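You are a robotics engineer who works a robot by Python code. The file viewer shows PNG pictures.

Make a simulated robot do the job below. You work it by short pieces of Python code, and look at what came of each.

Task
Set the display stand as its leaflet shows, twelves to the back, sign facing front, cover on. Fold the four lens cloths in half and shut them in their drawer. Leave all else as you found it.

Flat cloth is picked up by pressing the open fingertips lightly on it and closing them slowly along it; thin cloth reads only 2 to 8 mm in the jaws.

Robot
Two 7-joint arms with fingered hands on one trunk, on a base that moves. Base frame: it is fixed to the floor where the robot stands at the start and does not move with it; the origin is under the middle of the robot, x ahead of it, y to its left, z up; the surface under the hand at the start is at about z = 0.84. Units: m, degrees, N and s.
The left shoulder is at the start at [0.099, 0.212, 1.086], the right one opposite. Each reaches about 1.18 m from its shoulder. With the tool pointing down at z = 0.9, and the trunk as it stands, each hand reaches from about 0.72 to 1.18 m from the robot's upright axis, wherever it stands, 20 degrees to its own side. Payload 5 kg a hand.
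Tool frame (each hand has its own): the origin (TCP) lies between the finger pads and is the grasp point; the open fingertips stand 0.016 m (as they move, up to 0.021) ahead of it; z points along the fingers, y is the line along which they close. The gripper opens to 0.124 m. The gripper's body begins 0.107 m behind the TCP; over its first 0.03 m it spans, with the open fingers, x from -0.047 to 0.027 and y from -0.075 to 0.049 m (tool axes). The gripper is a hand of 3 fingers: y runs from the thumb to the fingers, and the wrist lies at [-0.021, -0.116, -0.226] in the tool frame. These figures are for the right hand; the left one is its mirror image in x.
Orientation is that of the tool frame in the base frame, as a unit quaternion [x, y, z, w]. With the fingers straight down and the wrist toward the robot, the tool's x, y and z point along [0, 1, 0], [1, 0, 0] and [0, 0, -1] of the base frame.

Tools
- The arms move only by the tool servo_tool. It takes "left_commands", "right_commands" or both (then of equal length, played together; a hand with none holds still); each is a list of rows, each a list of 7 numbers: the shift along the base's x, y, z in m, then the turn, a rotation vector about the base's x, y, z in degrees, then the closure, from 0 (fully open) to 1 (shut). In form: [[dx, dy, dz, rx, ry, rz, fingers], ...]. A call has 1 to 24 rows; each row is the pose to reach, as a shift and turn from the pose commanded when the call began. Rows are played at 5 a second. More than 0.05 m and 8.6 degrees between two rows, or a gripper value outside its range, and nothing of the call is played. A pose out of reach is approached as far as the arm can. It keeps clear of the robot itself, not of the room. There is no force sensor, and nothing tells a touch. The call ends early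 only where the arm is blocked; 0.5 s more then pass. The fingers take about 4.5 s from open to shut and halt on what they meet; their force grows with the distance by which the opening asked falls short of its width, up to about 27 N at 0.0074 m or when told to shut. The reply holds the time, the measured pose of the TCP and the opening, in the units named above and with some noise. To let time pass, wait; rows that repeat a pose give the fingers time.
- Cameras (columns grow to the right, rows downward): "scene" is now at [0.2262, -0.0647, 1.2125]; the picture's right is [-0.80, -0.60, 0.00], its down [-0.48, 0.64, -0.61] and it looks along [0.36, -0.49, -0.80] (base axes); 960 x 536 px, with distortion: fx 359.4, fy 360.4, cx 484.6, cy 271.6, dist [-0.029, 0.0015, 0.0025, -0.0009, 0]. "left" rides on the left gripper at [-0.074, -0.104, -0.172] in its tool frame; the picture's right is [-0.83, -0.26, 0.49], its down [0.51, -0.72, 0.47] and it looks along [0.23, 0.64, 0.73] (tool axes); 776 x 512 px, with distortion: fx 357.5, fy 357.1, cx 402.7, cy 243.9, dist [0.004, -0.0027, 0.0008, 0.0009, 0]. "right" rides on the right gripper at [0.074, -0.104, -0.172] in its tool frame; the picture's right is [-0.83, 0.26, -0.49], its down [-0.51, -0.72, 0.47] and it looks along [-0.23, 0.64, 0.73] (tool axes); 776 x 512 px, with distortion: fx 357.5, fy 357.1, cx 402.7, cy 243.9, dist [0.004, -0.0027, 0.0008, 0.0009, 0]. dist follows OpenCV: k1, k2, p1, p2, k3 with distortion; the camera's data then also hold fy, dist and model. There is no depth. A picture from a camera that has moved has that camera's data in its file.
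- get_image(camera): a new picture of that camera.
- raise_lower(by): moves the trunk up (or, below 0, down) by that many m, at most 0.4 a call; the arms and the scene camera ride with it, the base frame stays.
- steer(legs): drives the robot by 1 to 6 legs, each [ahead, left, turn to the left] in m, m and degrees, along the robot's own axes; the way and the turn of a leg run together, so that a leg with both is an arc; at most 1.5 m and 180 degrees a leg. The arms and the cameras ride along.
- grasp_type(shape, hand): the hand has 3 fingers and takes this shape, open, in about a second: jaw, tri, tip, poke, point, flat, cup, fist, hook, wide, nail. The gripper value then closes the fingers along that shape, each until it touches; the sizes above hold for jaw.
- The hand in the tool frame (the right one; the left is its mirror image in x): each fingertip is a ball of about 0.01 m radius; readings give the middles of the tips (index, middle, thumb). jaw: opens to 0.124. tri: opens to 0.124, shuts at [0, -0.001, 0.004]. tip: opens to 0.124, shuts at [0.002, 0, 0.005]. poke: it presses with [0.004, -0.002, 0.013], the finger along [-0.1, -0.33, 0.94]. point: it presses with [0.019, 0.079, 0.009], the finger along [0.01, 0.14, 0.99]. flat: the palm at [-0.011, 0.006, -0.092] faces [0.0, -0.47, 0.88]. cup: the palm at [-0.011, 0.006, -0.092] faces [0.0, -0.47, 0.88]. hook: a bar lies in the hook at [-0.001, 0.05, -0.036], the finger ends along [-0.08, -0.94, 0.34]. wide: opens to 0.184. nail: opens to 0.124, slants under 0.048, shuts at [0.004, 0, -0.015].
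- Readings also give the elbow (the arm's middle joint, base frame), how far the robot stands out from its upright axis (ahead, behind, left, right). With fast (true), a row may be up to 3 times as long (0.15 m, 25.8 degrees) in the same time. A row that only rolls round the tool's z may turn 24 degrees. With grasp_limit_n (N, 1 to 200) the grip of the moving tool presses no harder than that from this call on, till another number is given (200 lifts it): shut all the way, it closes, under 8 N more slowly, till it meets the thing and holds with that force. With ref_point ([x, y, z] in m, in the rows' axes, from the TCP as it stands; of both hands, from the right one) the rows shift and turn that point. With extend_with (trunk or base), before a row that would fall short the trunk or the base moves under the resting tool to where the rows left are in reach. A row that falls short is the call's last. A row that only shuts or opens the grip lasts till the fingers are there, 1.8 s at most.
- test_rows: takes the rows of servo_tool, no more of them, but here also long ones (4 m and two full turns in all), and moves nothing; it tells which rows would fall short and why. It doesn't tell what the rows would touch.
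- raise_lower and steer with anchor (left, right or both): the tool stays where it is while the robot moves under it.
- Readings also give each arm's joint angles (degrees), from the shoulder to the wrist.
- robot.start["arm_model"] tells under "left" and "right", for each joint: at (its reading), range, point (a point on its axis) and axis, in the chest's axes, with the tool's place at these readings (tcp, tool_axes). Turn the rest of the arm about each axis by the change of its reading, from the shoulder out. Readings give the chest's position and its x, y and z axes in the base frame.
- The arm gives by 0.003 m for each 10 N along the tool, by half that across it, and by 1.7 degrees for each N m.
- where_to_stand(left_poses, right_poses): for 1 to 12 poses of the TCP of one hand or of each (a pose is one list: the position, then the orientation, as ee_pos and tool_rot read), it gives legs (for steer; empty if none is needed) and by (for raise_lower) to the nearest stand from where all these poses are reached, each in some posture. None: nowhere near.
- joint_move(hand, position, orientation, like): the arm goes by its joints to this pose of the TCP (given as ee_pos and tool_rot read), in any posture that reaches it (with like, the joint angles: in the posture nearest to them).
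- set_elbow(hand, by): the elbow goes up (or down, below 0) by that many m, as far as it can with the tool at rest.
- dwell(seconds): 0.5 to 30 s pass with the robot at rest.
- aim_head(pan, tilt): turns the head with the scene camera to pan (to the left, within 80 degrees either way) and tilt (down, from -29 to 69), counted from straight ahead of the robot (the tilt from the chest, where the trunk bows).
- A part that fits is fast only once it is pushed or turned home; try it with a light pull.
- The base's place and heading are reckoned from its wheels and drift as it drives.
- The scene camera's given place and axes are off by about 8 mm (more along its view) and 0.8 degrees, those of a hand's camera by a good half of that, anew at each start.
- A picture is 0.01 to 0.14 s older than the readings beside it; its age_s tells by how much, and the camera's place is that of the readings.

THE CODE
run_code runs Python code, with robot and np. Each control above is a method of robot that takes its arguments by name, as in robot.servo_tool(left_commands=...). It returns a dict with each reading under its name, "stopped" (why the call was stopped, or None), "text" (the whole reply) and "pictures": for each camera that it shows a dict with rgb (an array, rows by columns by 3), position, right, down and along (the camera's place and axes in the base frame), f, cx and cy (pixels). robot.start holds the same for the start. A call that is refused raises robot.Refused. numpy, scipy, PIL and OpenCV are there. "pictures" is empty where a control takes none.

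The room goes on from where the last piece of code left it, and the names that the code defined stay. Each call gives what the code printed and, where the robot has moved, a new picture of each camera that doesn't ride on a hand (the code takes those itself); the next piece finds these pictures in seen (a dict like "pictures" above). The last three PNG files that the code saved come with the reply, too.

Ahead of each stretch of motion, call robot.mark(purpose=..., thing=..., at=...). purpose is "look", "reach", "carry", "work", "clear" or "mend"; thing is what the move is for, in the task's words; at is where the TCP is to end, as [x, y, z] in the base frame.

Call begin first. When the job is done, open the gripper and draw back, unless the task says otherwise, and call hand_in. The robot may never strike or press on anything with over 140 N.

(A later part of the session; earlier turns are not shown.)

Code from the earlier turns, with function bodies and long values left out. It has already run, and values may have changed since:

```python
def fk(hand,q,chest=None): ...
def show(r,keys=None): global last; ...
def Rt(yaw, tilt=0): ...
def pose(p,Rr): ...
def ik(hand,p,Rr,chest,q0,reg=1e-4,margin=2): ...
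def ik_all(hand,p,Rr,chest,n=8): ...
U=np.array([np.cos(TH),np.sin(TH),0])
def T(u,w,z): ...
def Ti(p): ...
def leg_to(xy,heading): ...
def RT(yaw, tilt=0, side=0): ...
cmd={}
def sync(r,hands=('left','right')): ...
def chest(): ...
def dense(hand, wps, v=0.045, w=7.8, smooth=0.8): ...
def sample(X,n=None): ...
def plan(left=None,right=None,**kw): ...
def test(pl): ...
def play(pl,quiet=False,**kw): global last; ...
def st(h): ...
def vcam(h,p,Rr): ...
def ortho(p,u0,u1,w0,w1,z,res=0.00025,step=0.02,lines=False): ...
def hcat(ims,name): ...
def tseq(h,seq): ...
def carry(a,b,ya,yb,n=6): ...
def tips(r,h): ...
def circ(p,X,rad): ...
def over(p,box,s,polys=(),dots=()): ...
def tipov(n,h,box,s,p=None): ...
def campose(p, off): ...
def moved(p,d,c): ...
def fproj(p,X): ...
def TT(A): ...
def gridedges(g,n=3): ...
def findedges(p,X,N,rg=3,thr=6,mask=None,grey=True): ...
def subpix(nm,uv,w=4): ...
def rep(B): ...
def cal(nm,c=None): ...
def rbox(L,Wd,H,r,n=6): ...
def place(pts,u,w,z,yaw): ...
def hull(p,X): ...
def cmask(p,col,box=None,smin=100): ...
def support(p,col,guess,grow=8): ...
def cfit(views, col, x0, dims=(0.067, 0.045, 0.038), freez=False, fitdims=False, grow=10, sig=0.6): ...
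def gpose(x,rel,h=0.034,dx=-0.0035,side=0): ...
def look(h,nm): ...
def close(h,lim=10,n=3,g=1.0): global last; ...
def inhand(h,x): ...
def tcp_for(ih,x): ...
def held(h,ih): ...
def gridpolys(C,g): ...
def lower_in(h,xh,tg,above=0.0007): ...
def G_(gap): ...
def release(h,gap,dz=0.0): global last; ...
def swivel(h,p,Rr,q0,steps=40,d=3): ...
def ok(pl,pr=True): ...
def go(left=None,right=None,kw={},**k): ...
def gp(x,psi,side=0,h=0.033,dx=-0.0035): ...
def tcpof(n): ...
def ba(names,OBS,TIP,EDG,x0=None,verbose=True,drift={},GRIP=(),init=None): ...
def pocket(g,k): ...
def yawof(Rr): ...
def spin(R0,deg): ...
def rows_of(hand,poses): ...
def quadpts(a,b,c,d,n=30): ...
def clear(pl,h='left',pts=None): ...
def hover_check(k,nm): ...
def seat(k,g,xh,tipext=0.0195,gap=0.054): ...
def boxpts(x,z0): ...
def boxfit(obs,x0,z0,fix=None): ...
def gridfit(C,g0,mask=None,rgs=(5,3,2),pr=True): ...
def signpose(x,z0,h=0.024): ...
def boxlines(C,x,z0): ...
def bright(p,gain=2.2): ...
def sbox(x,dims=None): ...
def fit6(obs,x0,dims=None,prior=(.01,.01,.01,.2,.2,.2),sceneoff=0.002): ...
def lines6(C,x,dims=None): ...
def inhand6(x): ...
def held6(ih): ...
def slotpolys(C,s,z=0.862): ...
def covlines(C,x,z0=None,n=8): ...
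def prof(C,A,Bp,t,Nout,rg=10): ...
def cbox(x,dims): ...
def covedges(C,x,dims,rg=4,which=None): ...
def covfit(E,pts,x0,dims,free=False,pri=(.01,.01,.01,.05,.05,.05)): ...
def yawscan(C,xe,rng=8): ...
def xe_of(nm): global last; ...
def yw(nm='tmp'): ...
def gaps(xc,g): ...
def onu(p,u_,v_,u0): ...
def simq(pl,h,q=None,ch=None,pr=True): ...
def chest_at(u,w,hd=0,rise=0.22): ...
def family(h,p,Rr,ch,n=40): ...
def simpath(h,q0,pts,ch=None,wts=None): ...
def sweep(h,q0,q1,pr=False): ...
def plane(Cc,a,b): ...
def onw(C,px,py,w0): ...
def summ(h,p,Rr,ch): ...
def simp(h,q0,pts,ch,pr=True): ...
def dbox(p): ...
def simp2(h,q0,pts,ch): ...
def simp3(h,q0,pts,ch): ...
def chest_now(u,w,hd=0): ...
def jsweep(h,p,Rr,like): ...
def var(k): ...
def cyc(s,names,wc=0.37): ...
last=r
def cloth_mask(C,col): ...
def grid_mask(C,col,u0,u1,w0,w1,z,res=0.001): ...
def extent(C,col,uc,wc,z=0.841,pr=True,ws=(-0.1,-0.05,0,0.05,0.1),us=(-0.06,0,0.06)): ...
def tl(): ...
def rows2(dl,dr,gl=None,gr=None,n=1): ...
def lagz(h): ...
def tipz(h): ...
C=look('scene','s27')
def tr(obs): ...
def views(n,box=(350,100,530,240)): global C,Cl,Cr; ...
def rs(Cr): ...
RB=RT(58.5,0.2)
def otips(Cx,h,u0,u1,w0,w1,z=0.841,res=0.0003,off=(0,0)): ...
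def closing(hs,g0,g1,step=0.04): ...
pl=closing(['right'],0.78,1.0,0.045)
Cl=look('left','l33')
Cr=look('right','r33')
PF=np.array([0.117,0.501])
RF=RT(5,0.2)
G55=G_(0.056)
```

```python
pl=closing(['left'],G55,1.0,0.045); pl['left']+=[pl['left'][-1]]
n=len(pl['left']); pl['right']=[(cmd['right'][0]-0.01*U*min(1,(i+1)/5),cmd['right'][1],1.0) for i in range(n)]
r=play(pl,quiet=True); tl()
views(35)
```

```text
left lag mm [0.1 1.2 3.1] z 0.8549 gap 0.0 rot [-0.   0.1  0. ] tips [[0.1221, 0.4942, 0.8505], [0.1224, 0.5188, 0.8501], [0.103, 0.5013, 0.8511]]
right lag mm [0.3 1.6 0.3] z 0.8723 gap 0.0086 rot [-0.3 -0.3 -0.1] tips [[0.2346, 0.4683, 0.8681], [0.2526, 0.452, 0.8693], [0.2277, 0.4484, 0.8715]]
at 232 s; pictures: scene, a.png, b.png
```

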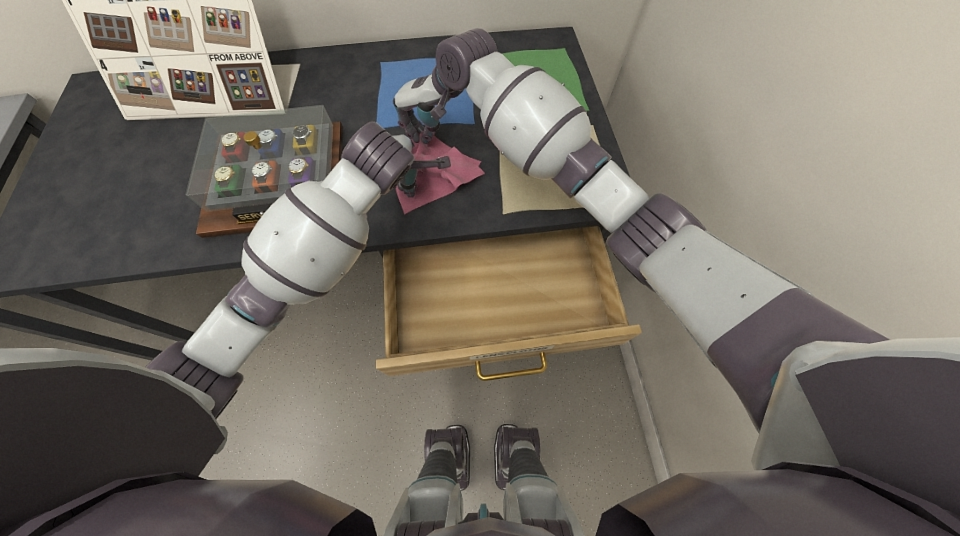

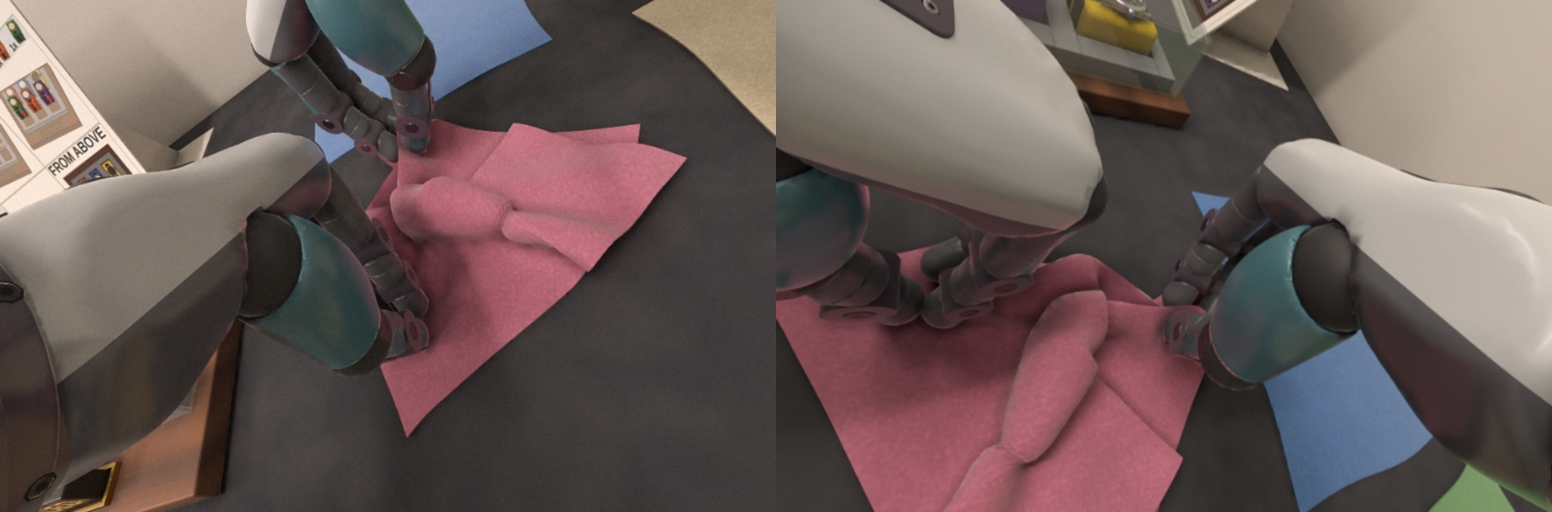

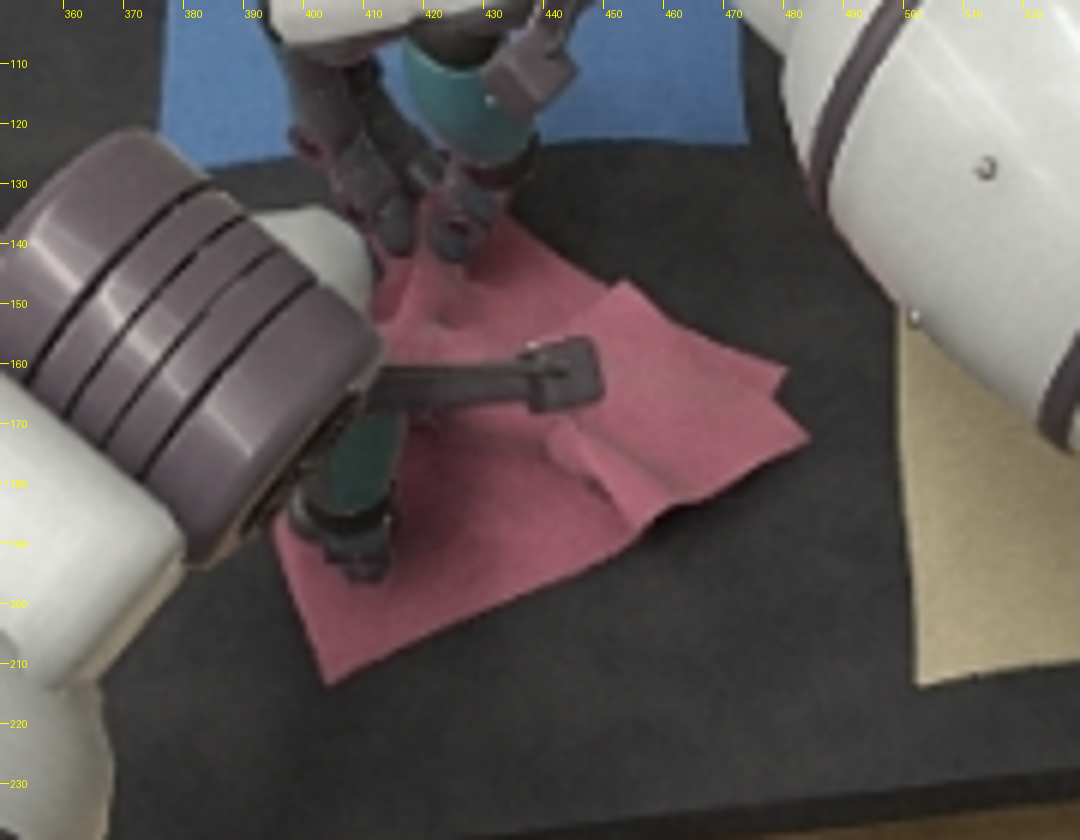

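```python
G65=G_(0.064); RF=RT(-28,0.9); PF=np.array([0.1105,0.4865])
robot.mark(purpose='mend',thing='pink lens cloth',at=[float(x) for x in T(*PF,0.853)])
pl=plan(left=[dict(p=T(0.116,0.50,0.868),R=RT(2,0.3),g=0.97,n=1),dict(p=T(*PF,0.870),R=RF,g=G65,n=6)],smooth=0)
pl['left']+=[pl['left'][-1]]
print(ok(pl)); r=play(pl,quiet=True); tl()
Cl=look('left','l36'); C=look('scene','s36')
hcat([otips(Cl,'left',0.02,0.22,0.41,0.57),otips(C,'left',0.02,0.22,0.41,0.57)],'c')
```

```text
True
left lag mm [ 0.6  1.1 -0.4] z 0.8696 gap 0.0479 rot [ 0.1 -0.2 -0. ] tips [[0.139, 0.4627, 0.8655], [0.1506, 0.4846, 0.8661], [0.0785, 0.5046, 0.8652]]
right lag mm [0.7 1.4 0.2] z 0.8722 gap 0.0086 rot [-0.3 -0.3 -0.1] tips [[0.2351, 0.4681, 0.868], [0.2531, 0.4518, 0.8692], [0.2282, 0.4482, 0.8714]]
at 234 s; pictures: scene, c.png
```

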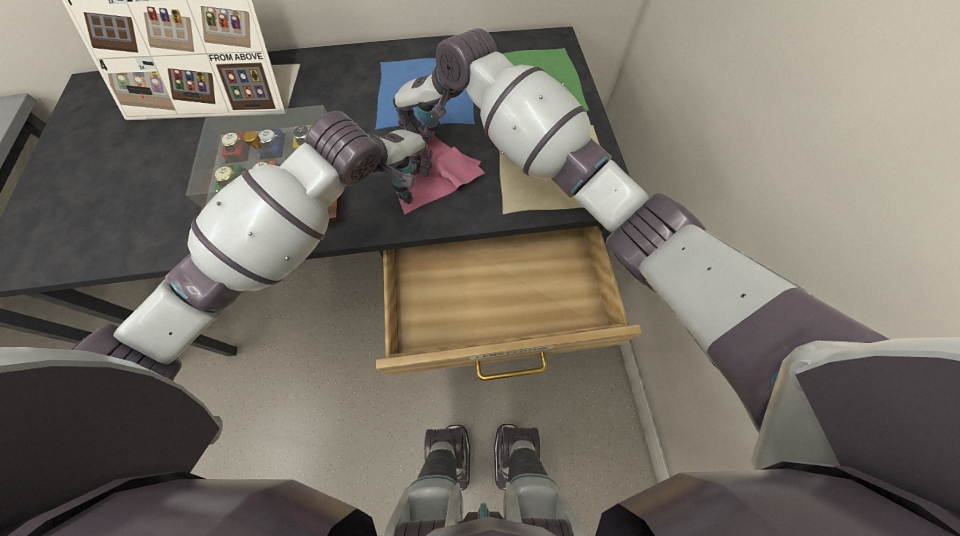

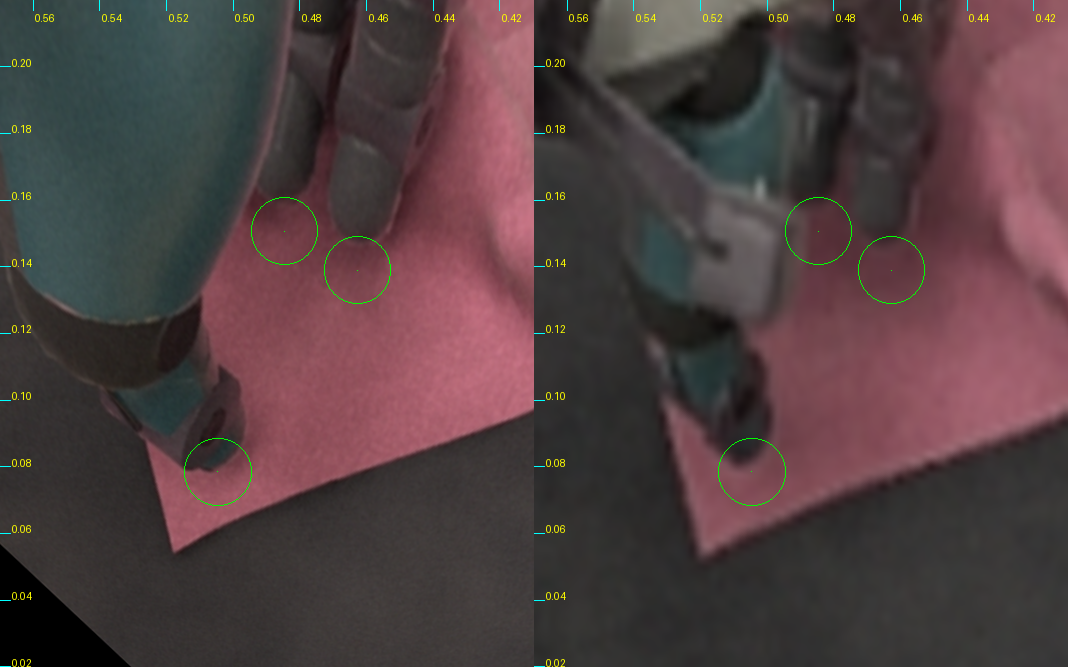

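```python
r=play({'left':[(T(*PF,z),RF,G65) for z in (0.866,0.862,0.858,0.855,0.8535)]},quiet=True); tl()
Cr0=look('right','r37'); Cl0=look('left','l37')
r=play(closing(['left'],G65,G65+0.17,0.042),quiet=True); tl()
Cr=look('right','r38'); Cl=look('left','l38')
hcat([over(Cl0,(330,200,560,480),4),over(Cl,(330,200,560,480),4)],'a'); hcat([over(Cr0,(0,180,300,420),3),over(Cr,(0,180,300,420),3)],'b')
```

```text
left lag mm [0.7 1.2 1.9] z 0.8554 gap 0.0608 rot [ 0.1 -0.1  0.1] tips [[0.143, 0.4604, 0.8505], [0.1555, 0.4825, 0.851], [0.0738, 0.5072, 0.85]]
right lag mm [0.6 1.6 0.5] z 0.8725 gap 0.0086 rot [-0.3 -0.3 -0.1] tips [[0.235, 0.4682, 0.8683], [0.2529, 0.452, 0.8695], [0.228, 0.4484, 0.8717]]
left lag mm [1.1 1.  1.6] z 0.8551 gap 0.0432 rot [ 0.2 -0.   0.1] tips [[0.1338, 0.4645, 0.8504], [0.1464, 0.4878, 0.8506], [0.0837, 0.503, 0.8523]]
right lag mm [ 0.2  1.4 -0.3] z 0.8717 gap 0.0086 rot [-0.2 -0.3 -0.1] tips [[0.2346, 0.468, 0.8675], [0.2526, 0.4518, 0.8687], [0.2276, 0.4482, 0.8709]]
at 237 s; pictures: scene, a.png, b.png
```

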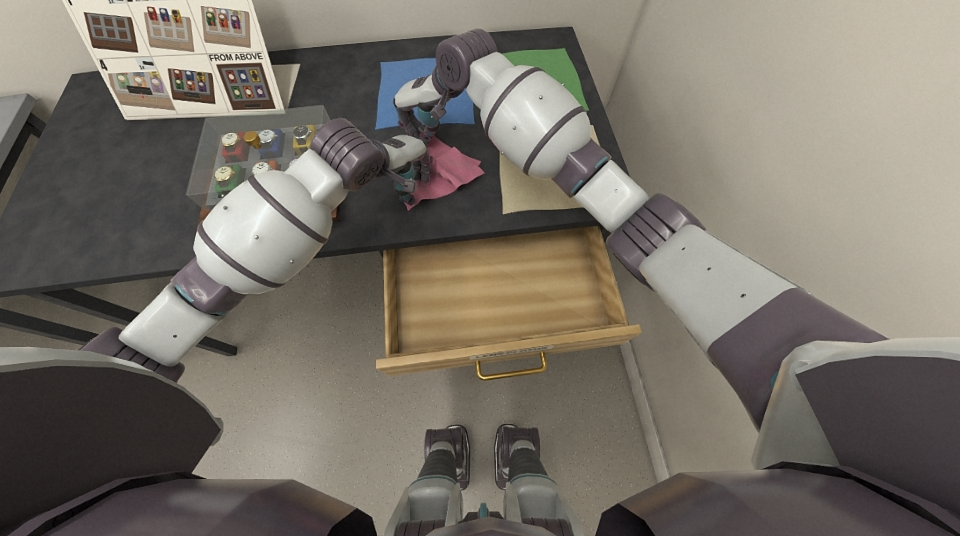

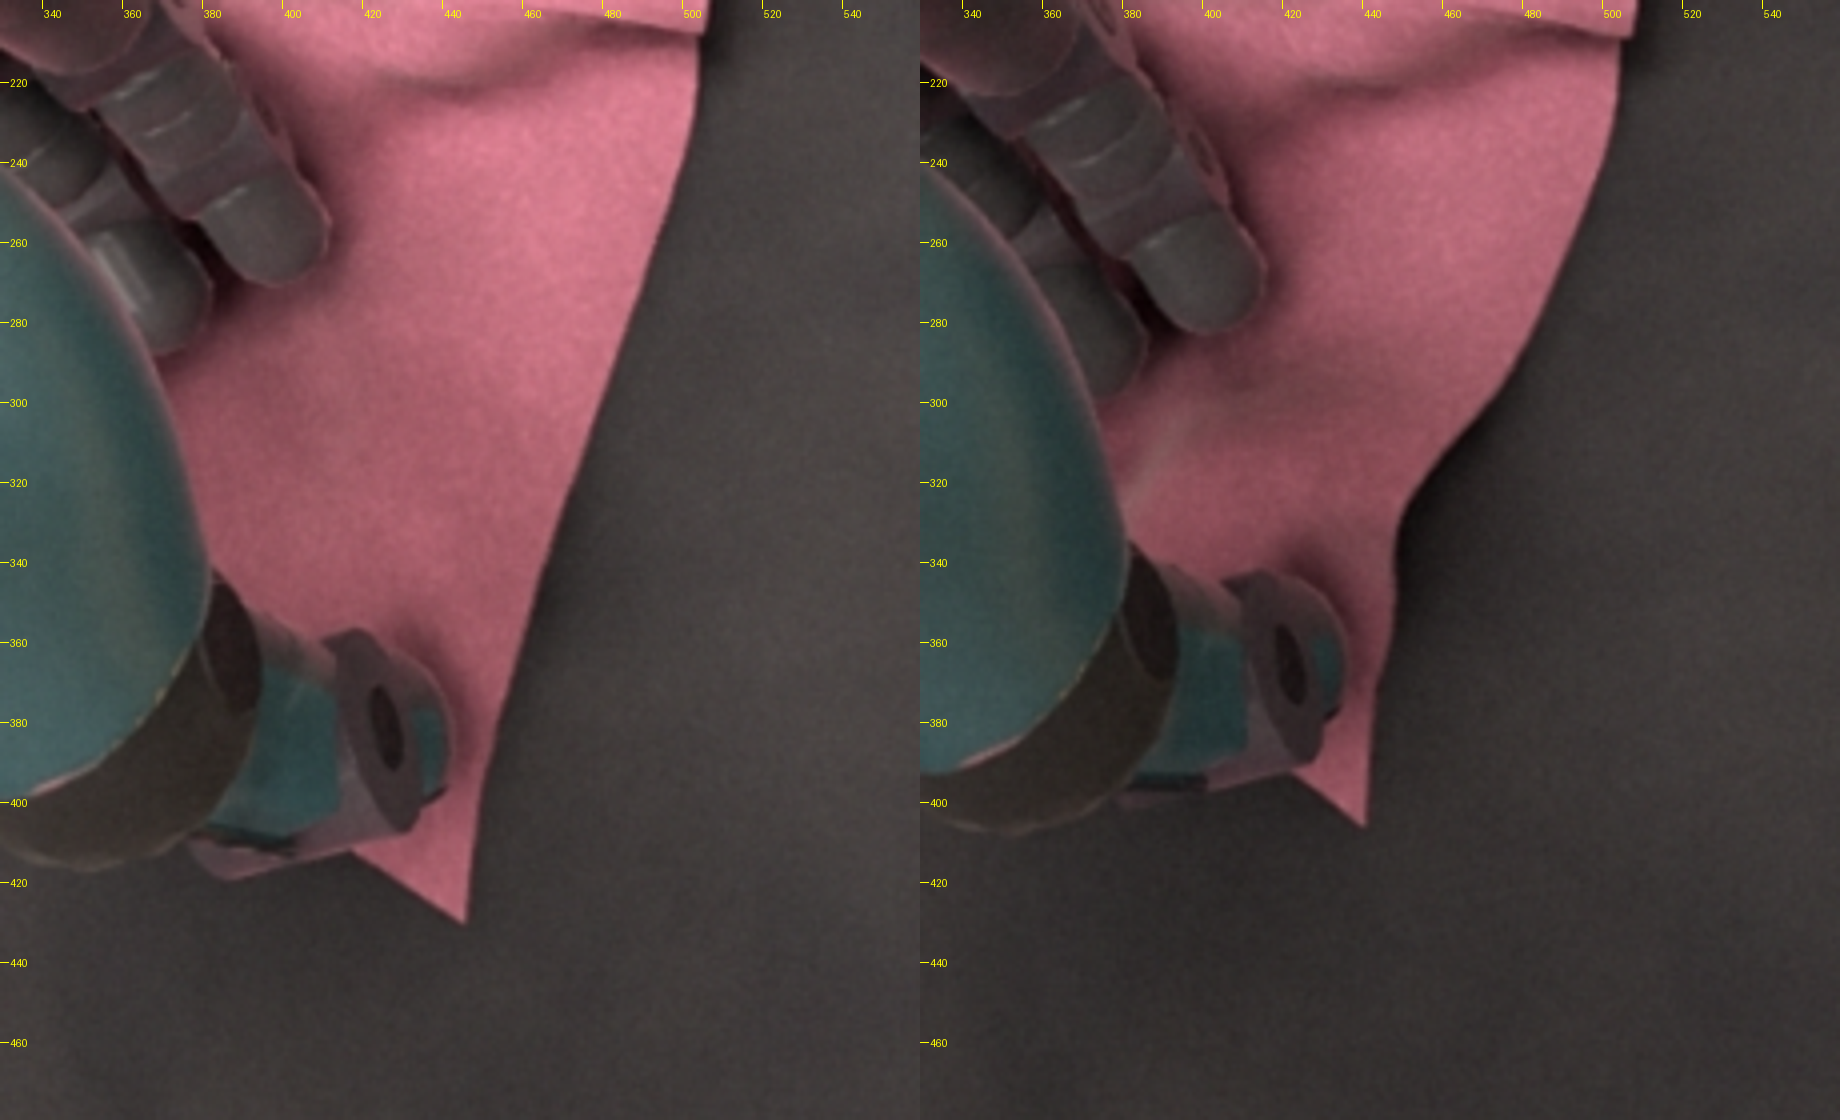

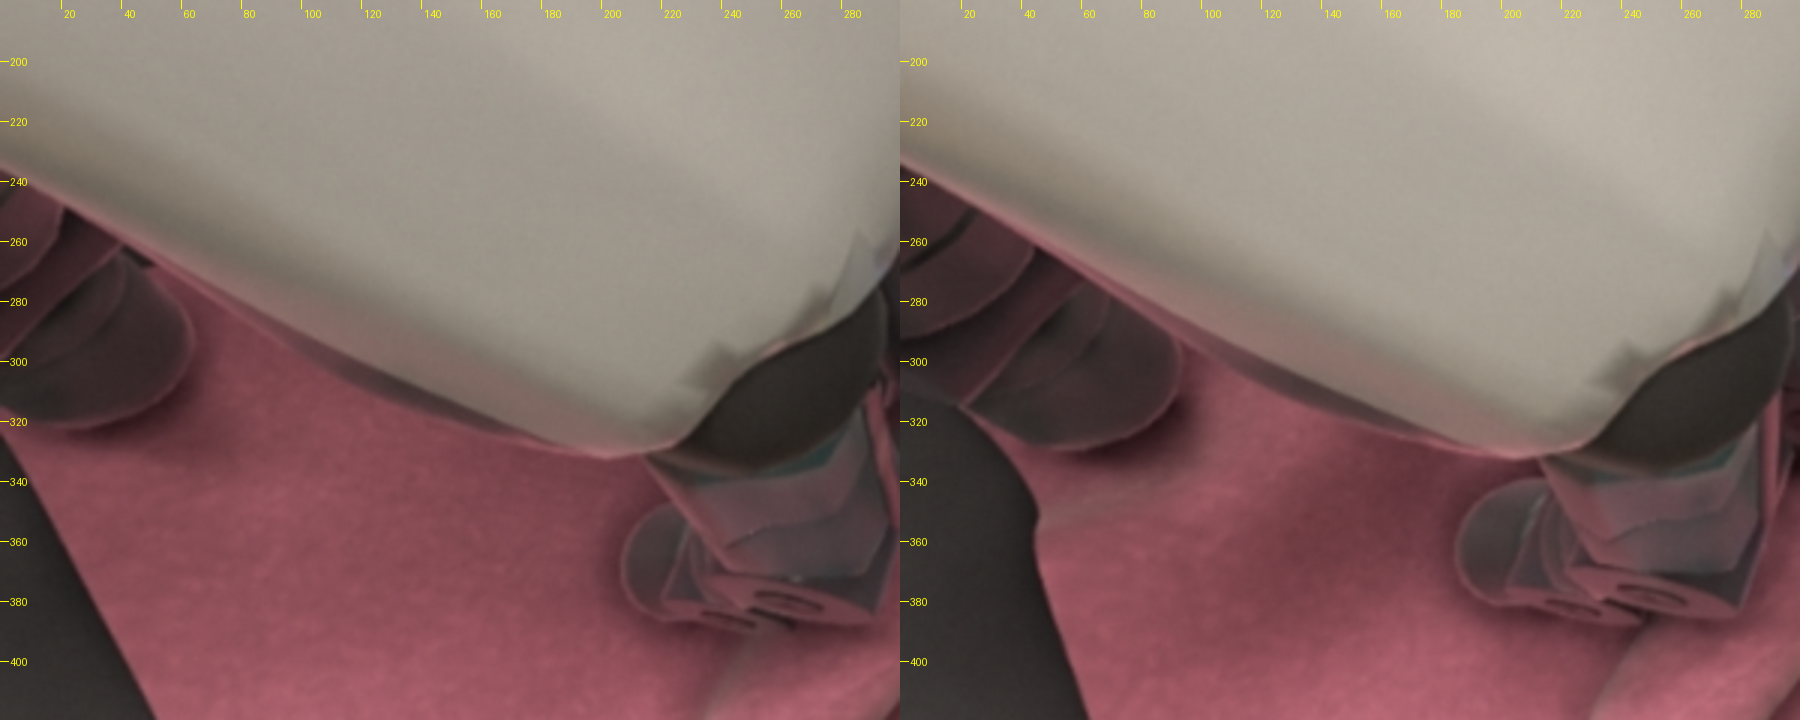

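```python
r=play(closing(['left'],G65+0.17,0.82,0.042),quiet=True); tl()
Cr0=look('right','r39'); Cl0=look('left','l39')
pl=closing(['left'],0.82,1.0,0.045); pl['left']+=[pl['left'][-1]]
r=play(pl,quiet=True); tl()
Cr=look('right','r40'); Cl=look('left','l40')
hcat([over(Cl0,(330,230,520,420),4),over(Cl,(330,230,520,420),4)],'a'); hcat([over(Cr0,(0,220,300,440),3),over(Cr,(0,220,300,440),3)],'b')
```

```text
left lag mm [0.4 1.4 0.1] z 0.8536 gap 0.0169 rot [ 0.2 -0.2  0.1] tips [[0.12, 0.4733, 0.8492], [0.1346, 0.4932, 0.8508], [0.0982, 0.495, 0.8522]]
right lag mm [0.6 1.3 0.4] z 0.8724 gap 0.0086 rot [-0.3 -0.3 -0.1] tips [[0.2349, 0.4679, 0.8682], [0.2529, 0.4517, 0.8694], [0.228, 0.4481, 0.8716]]
left lag mm [0.3 1.4 0.2] z 0.8537 gap 0.0068 rot [ 0.1 -0.1  0.1] tips [[0.1169, 0.4753, 0.85], [0.1248, 0.497, 0.8521], [0.1036, 0.491, 0.8527]]
right lag mm [0.5 1.2 0.1] z 0.8721 gap 0.0086 rot [-0.3 -0.3 -0.1] tips [[0.2349, 0.4679, 0.8679], [0.2528, 0.4516, 0.8691], [0.2279, 0.4481, 0.8713]]
at 241 s; pictures: scene, a.png, b.png
```

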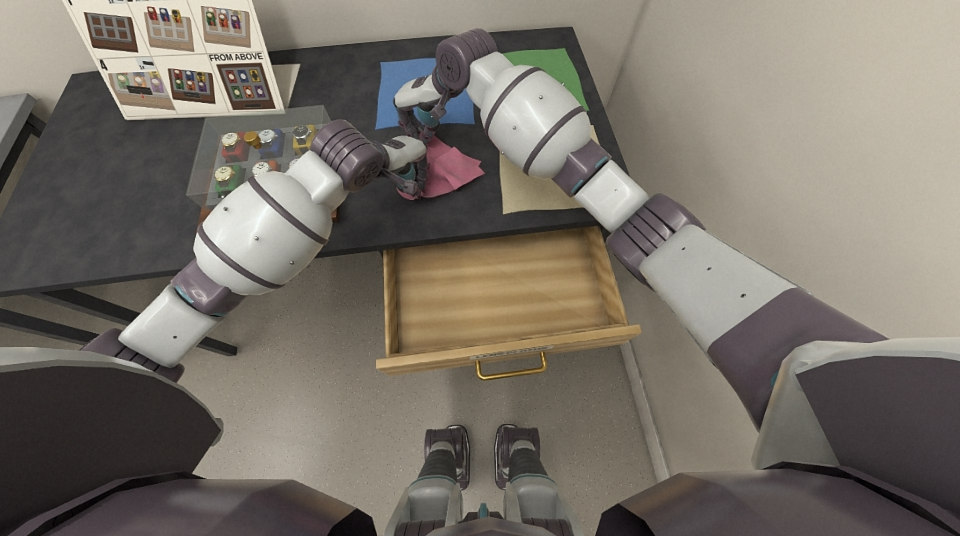

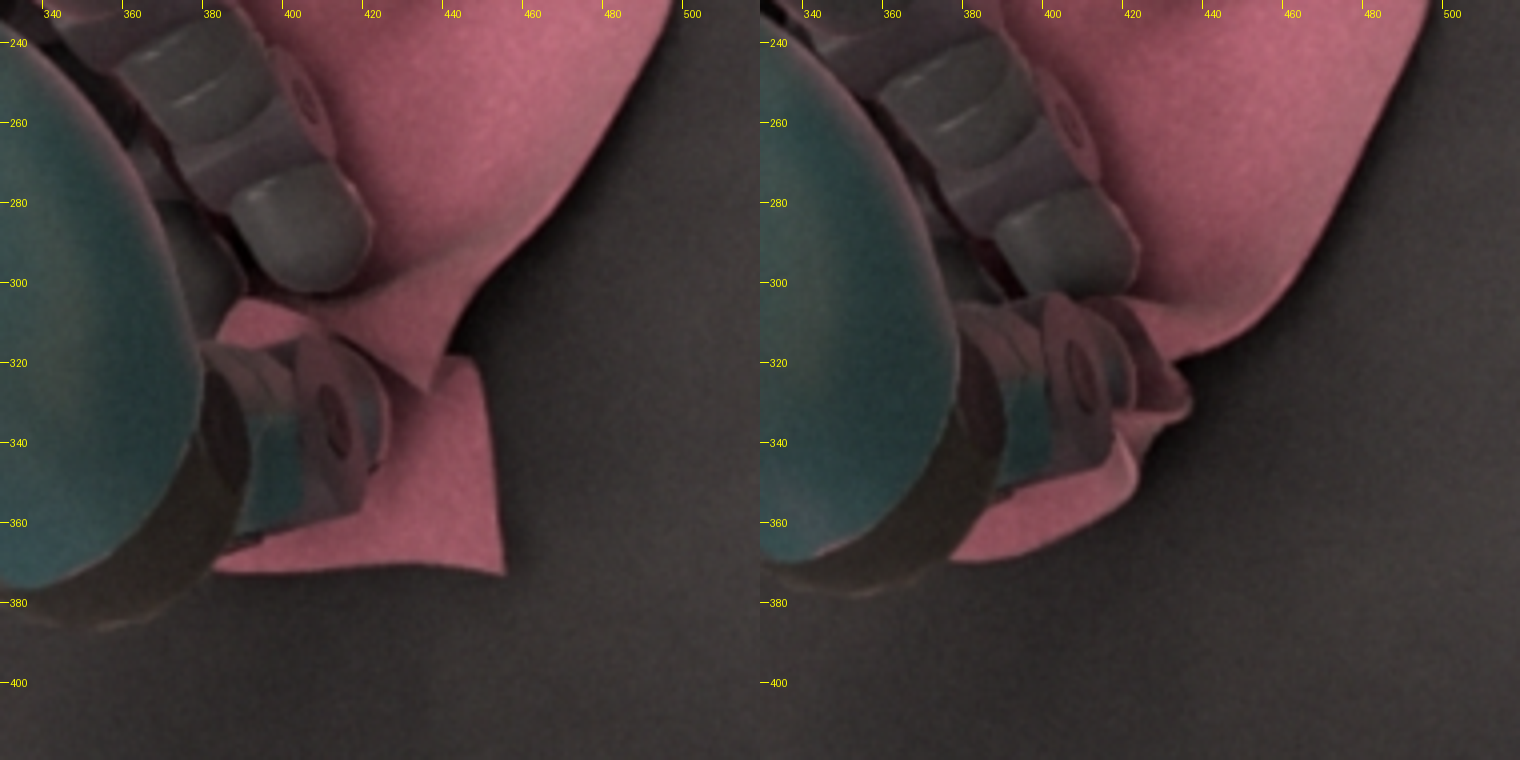

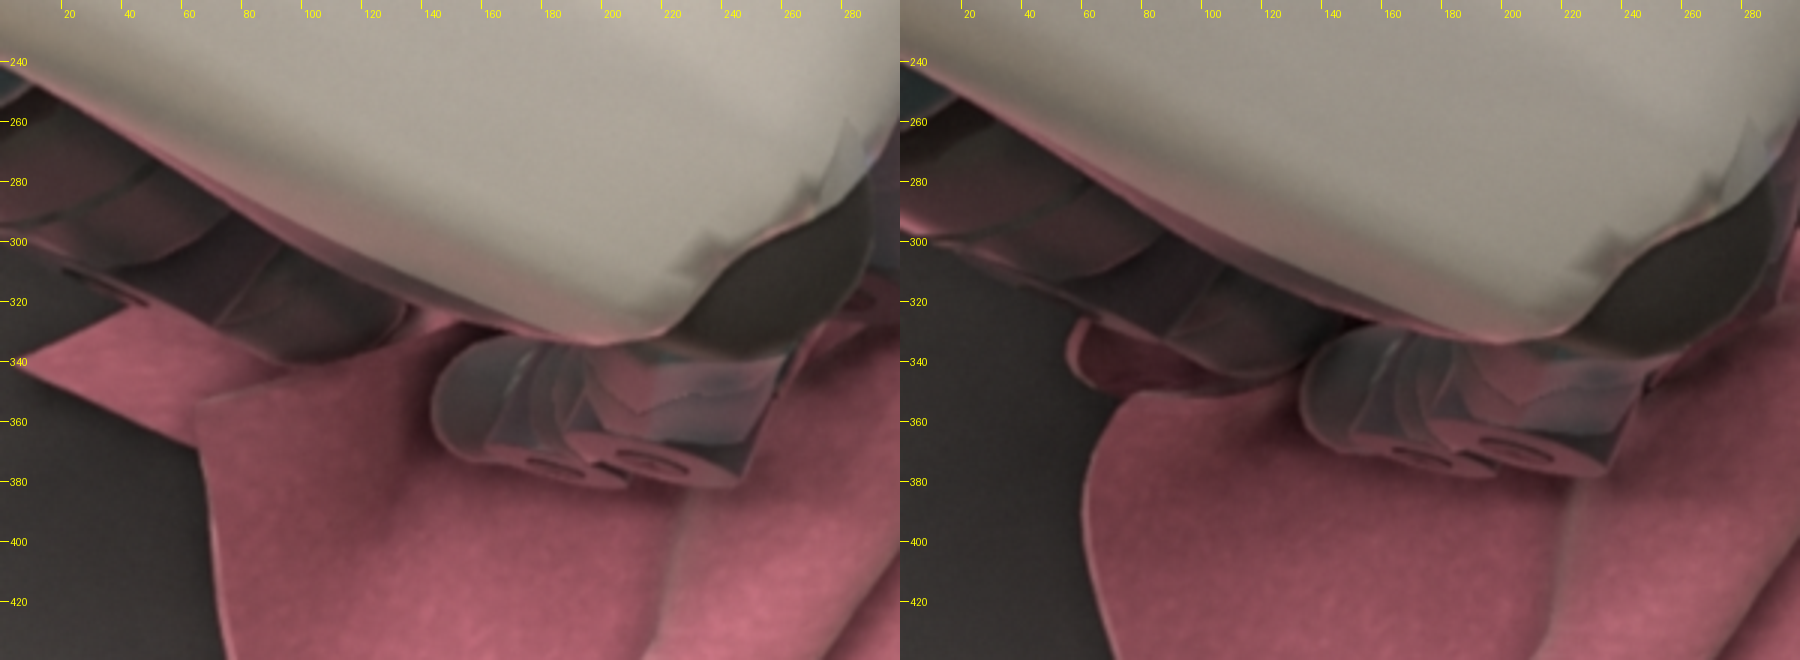

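```python
r=play({'left':[(T(*PF,z),RF,1.0) for z in (0.858,0.864,0.871,0.878)]},quiet=True); tl()
views(41)
hcat([over(Cl,(330,230,520,420),4),over(Cr,(0,220,300,440),3)],'c')
```

```text
left lag mm [ 0.3  1.4 -0.3] z 0.8777 gap 0.0018 rot [ 0.2 -0.2  0.1] tips [[0.1161, 0.4756, 0.8723], [0.1237, 0.4977, 0.8748], [0.1038, 0.4926, 0.8755]]
right lag mm [0.5 1.1 0.1] z 0.8721 gap 0.0086 rot [-0.3 -0.3 -0.1] tips [[0.2349, 0.4678, 0.8679], [0.2529, 0.4515, 0.8691], [0.2279, 0.448, 0.8713]]
at 245 s; pictures: scene, a.png, b.png, c.png
```

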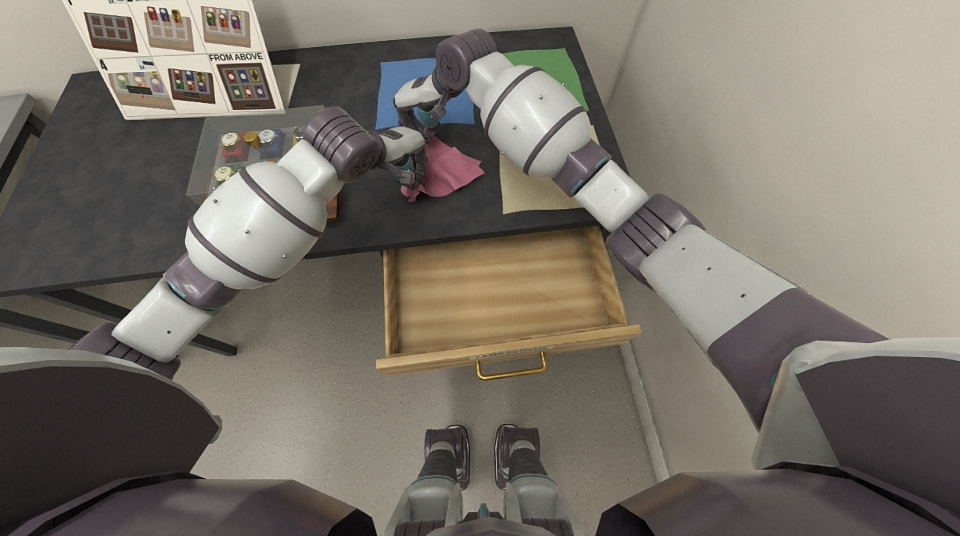

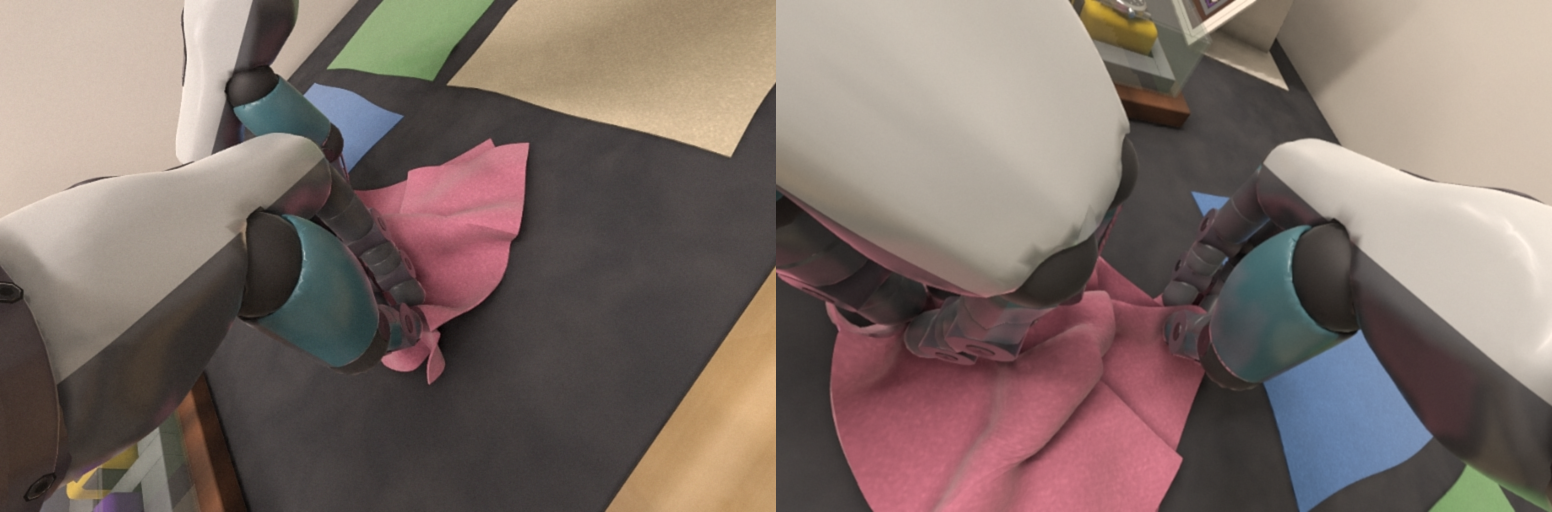

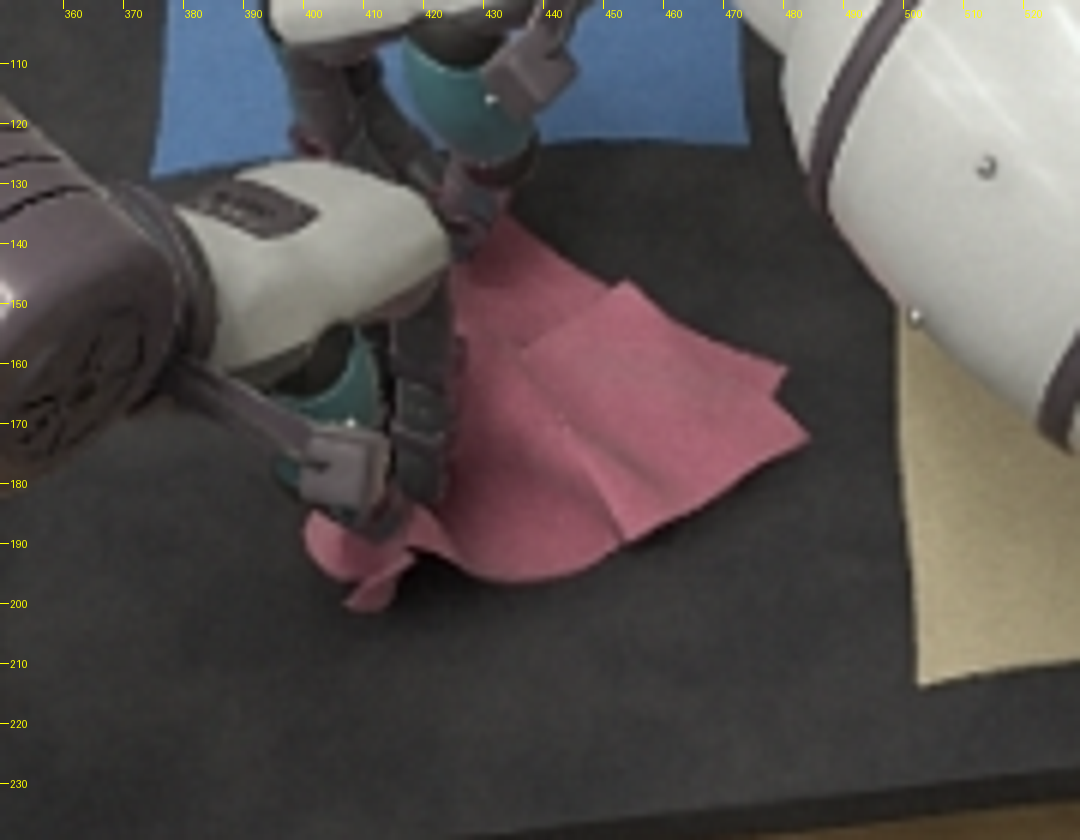

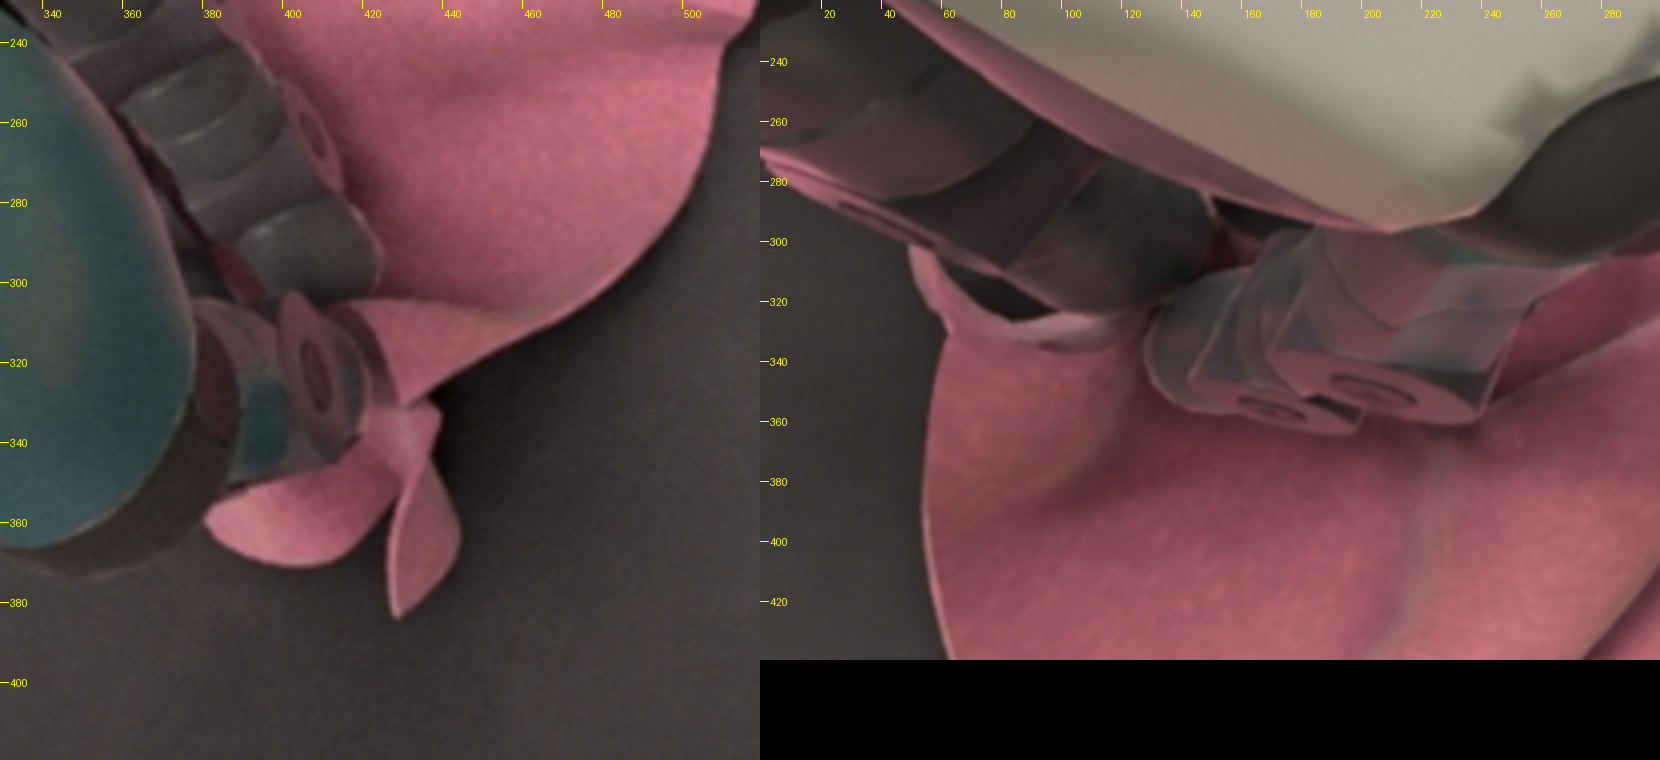

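```python
robot.mark(purpose='mend',thing='pink lens cloth',at=[float(x) for x in T(0.04,0.53,1.085)])
Lw=[dict(p=T(0.11,0.49,0.93),R=RT(-30,0.5),g=1.0,v=0.015,n=4),dict(p=T(0.10,0.505,1.0),R=RT(-42),g=1.0,n=4),dict(p=T(0.075,0.522,1.06),R=RT(-62),g=1.0,n=4),dict(p=T(0.045,0.53,1.085),R=RT(-82),g=1.0,n=4)]
Rw=[dict(p=T(0.228,0.448,0.925),R=RT(50),g=1.0,n=4),dict(p=T(0.195,0.418,0.998),R=RT(38),g=1.0,n=4),dict(p=T(0.118,0.394,1.06),R=RT(20,3),g=1.0,n=4),dict(p=T(0.040,0.388,1.085),R=RT(4,6),g=1.0,n=4)]
pl=plan(left=Lw,right=Rw); print(len(pl['left']),ok(pl)); simq(pl,'left'); simq(pl,'right')
print([round(float(np.linalg.norm(a[0]-b[0])),3) for a,b in zip(pl['left'],pl['right'])])
```

```text
18 True
   [ 28.  40. -37. 116.  28. -69.  27.] [-0.26  0.9   1.03] 0.0001
   [ 30.  41. -36. 118.  32. -72.  26.] [-0.25  0.9   1.04] 0.0003
   [ 33.  44. -35. 121.  41. -74.  20.] [-0.24  0.92  1.07] 0.0
   [ 37.  48. -33. 122.  54. -75.  10.] [-0.22  0.94  1.1 ] 0.0
   [ 41.  51. -32. 122.  69. -76.  -4.] [-0.21  0.96  1.13] 0.0
   [ 43.  52. -31. 122.  80. -78. -19.] [-0.21  0.97  1.14] 0.0
   [ 43.  53. -31. 121.  84. -80. -24.] [-0.21  0.97  1.15] 0.0001
   [ 50.  10. -48.  78.  48. -66. -17.] [-0.19  0.11  1.04] 0.0
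   [ 51.  11. -47.  82.  47. -69. -13.] [-0.19  0.1   1.05] 0.0002
   [ 51.  13. -46.  91.  43. -74.  -3.] [-0.19  0.08  1.05] 0.0
   [ 50.  16. -44. 102.  37. -82.  11.] [-0.21  0.06  1.05] 0.0
   [ 47.  18. -42. 116.  27. -92.  27.] [-0.23  0.05  1.03] 0.0
   [  44.   18.  -44.  127.   17. -102.   39.] [-0.25  0.05  1.02] 0.0
   [  43.   17.  -45.  130.   13. -106.   43.] [-0.25  0.06  1.01] 0.0002
[0.127, 0.127, 0.126, 0.126, 0.125, 0.124, 0.125, 0.126, 0.128, 0.127, 0.128, 0.13, 0.134, 0.135, 0.136, 0.138, 0.141, 0.142]
at 245 s; pictures: scene
```

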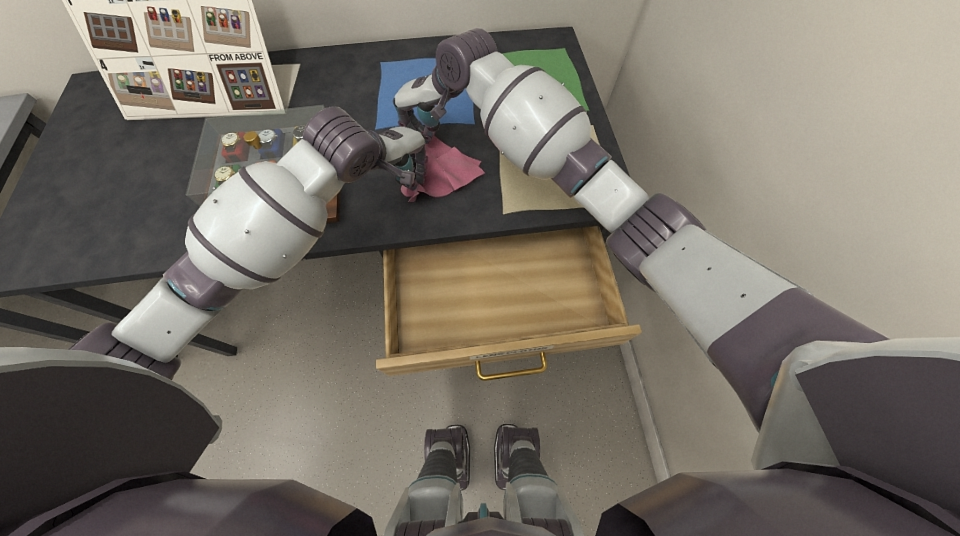

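```python
A={h:pl[h][:8] for h in pl}; B={h:pl[h][8:] for h in pl}
r=play(A,quiet=True); print(last['left_finger_gap'],last['right_finger_gap'],last['t'])
if last['left_finger_gap']>0.0008:
    r=play(B)
views(42,(340,80,540,260))
```

```text
0.0018 0.0083 249.3
left t 251.9 T [0.0456 0.5313 1.0844] cmd [0.045 0.53  1.085] yaw -81.8 rot err 0.3 gap 0.0014 q [43.8, 53.0, -31.6, 121.2, 84.4, -79.5, -23.9] elb [-0.2062  0.9706  1.149 ]
right t 251.9 T [0.0402 0.3892 1.0851] cmd [0.04  0.388 1.085] yaw 3.9 rot err 0.3 gap 0.0065 q [43.1, 17.3, -45.4, 130.2, 12.7, -106.5, 43.1] elb [-0.249   0.0566  1.012 ]
at 252 s; pictures: scene, a.png, b.png
```

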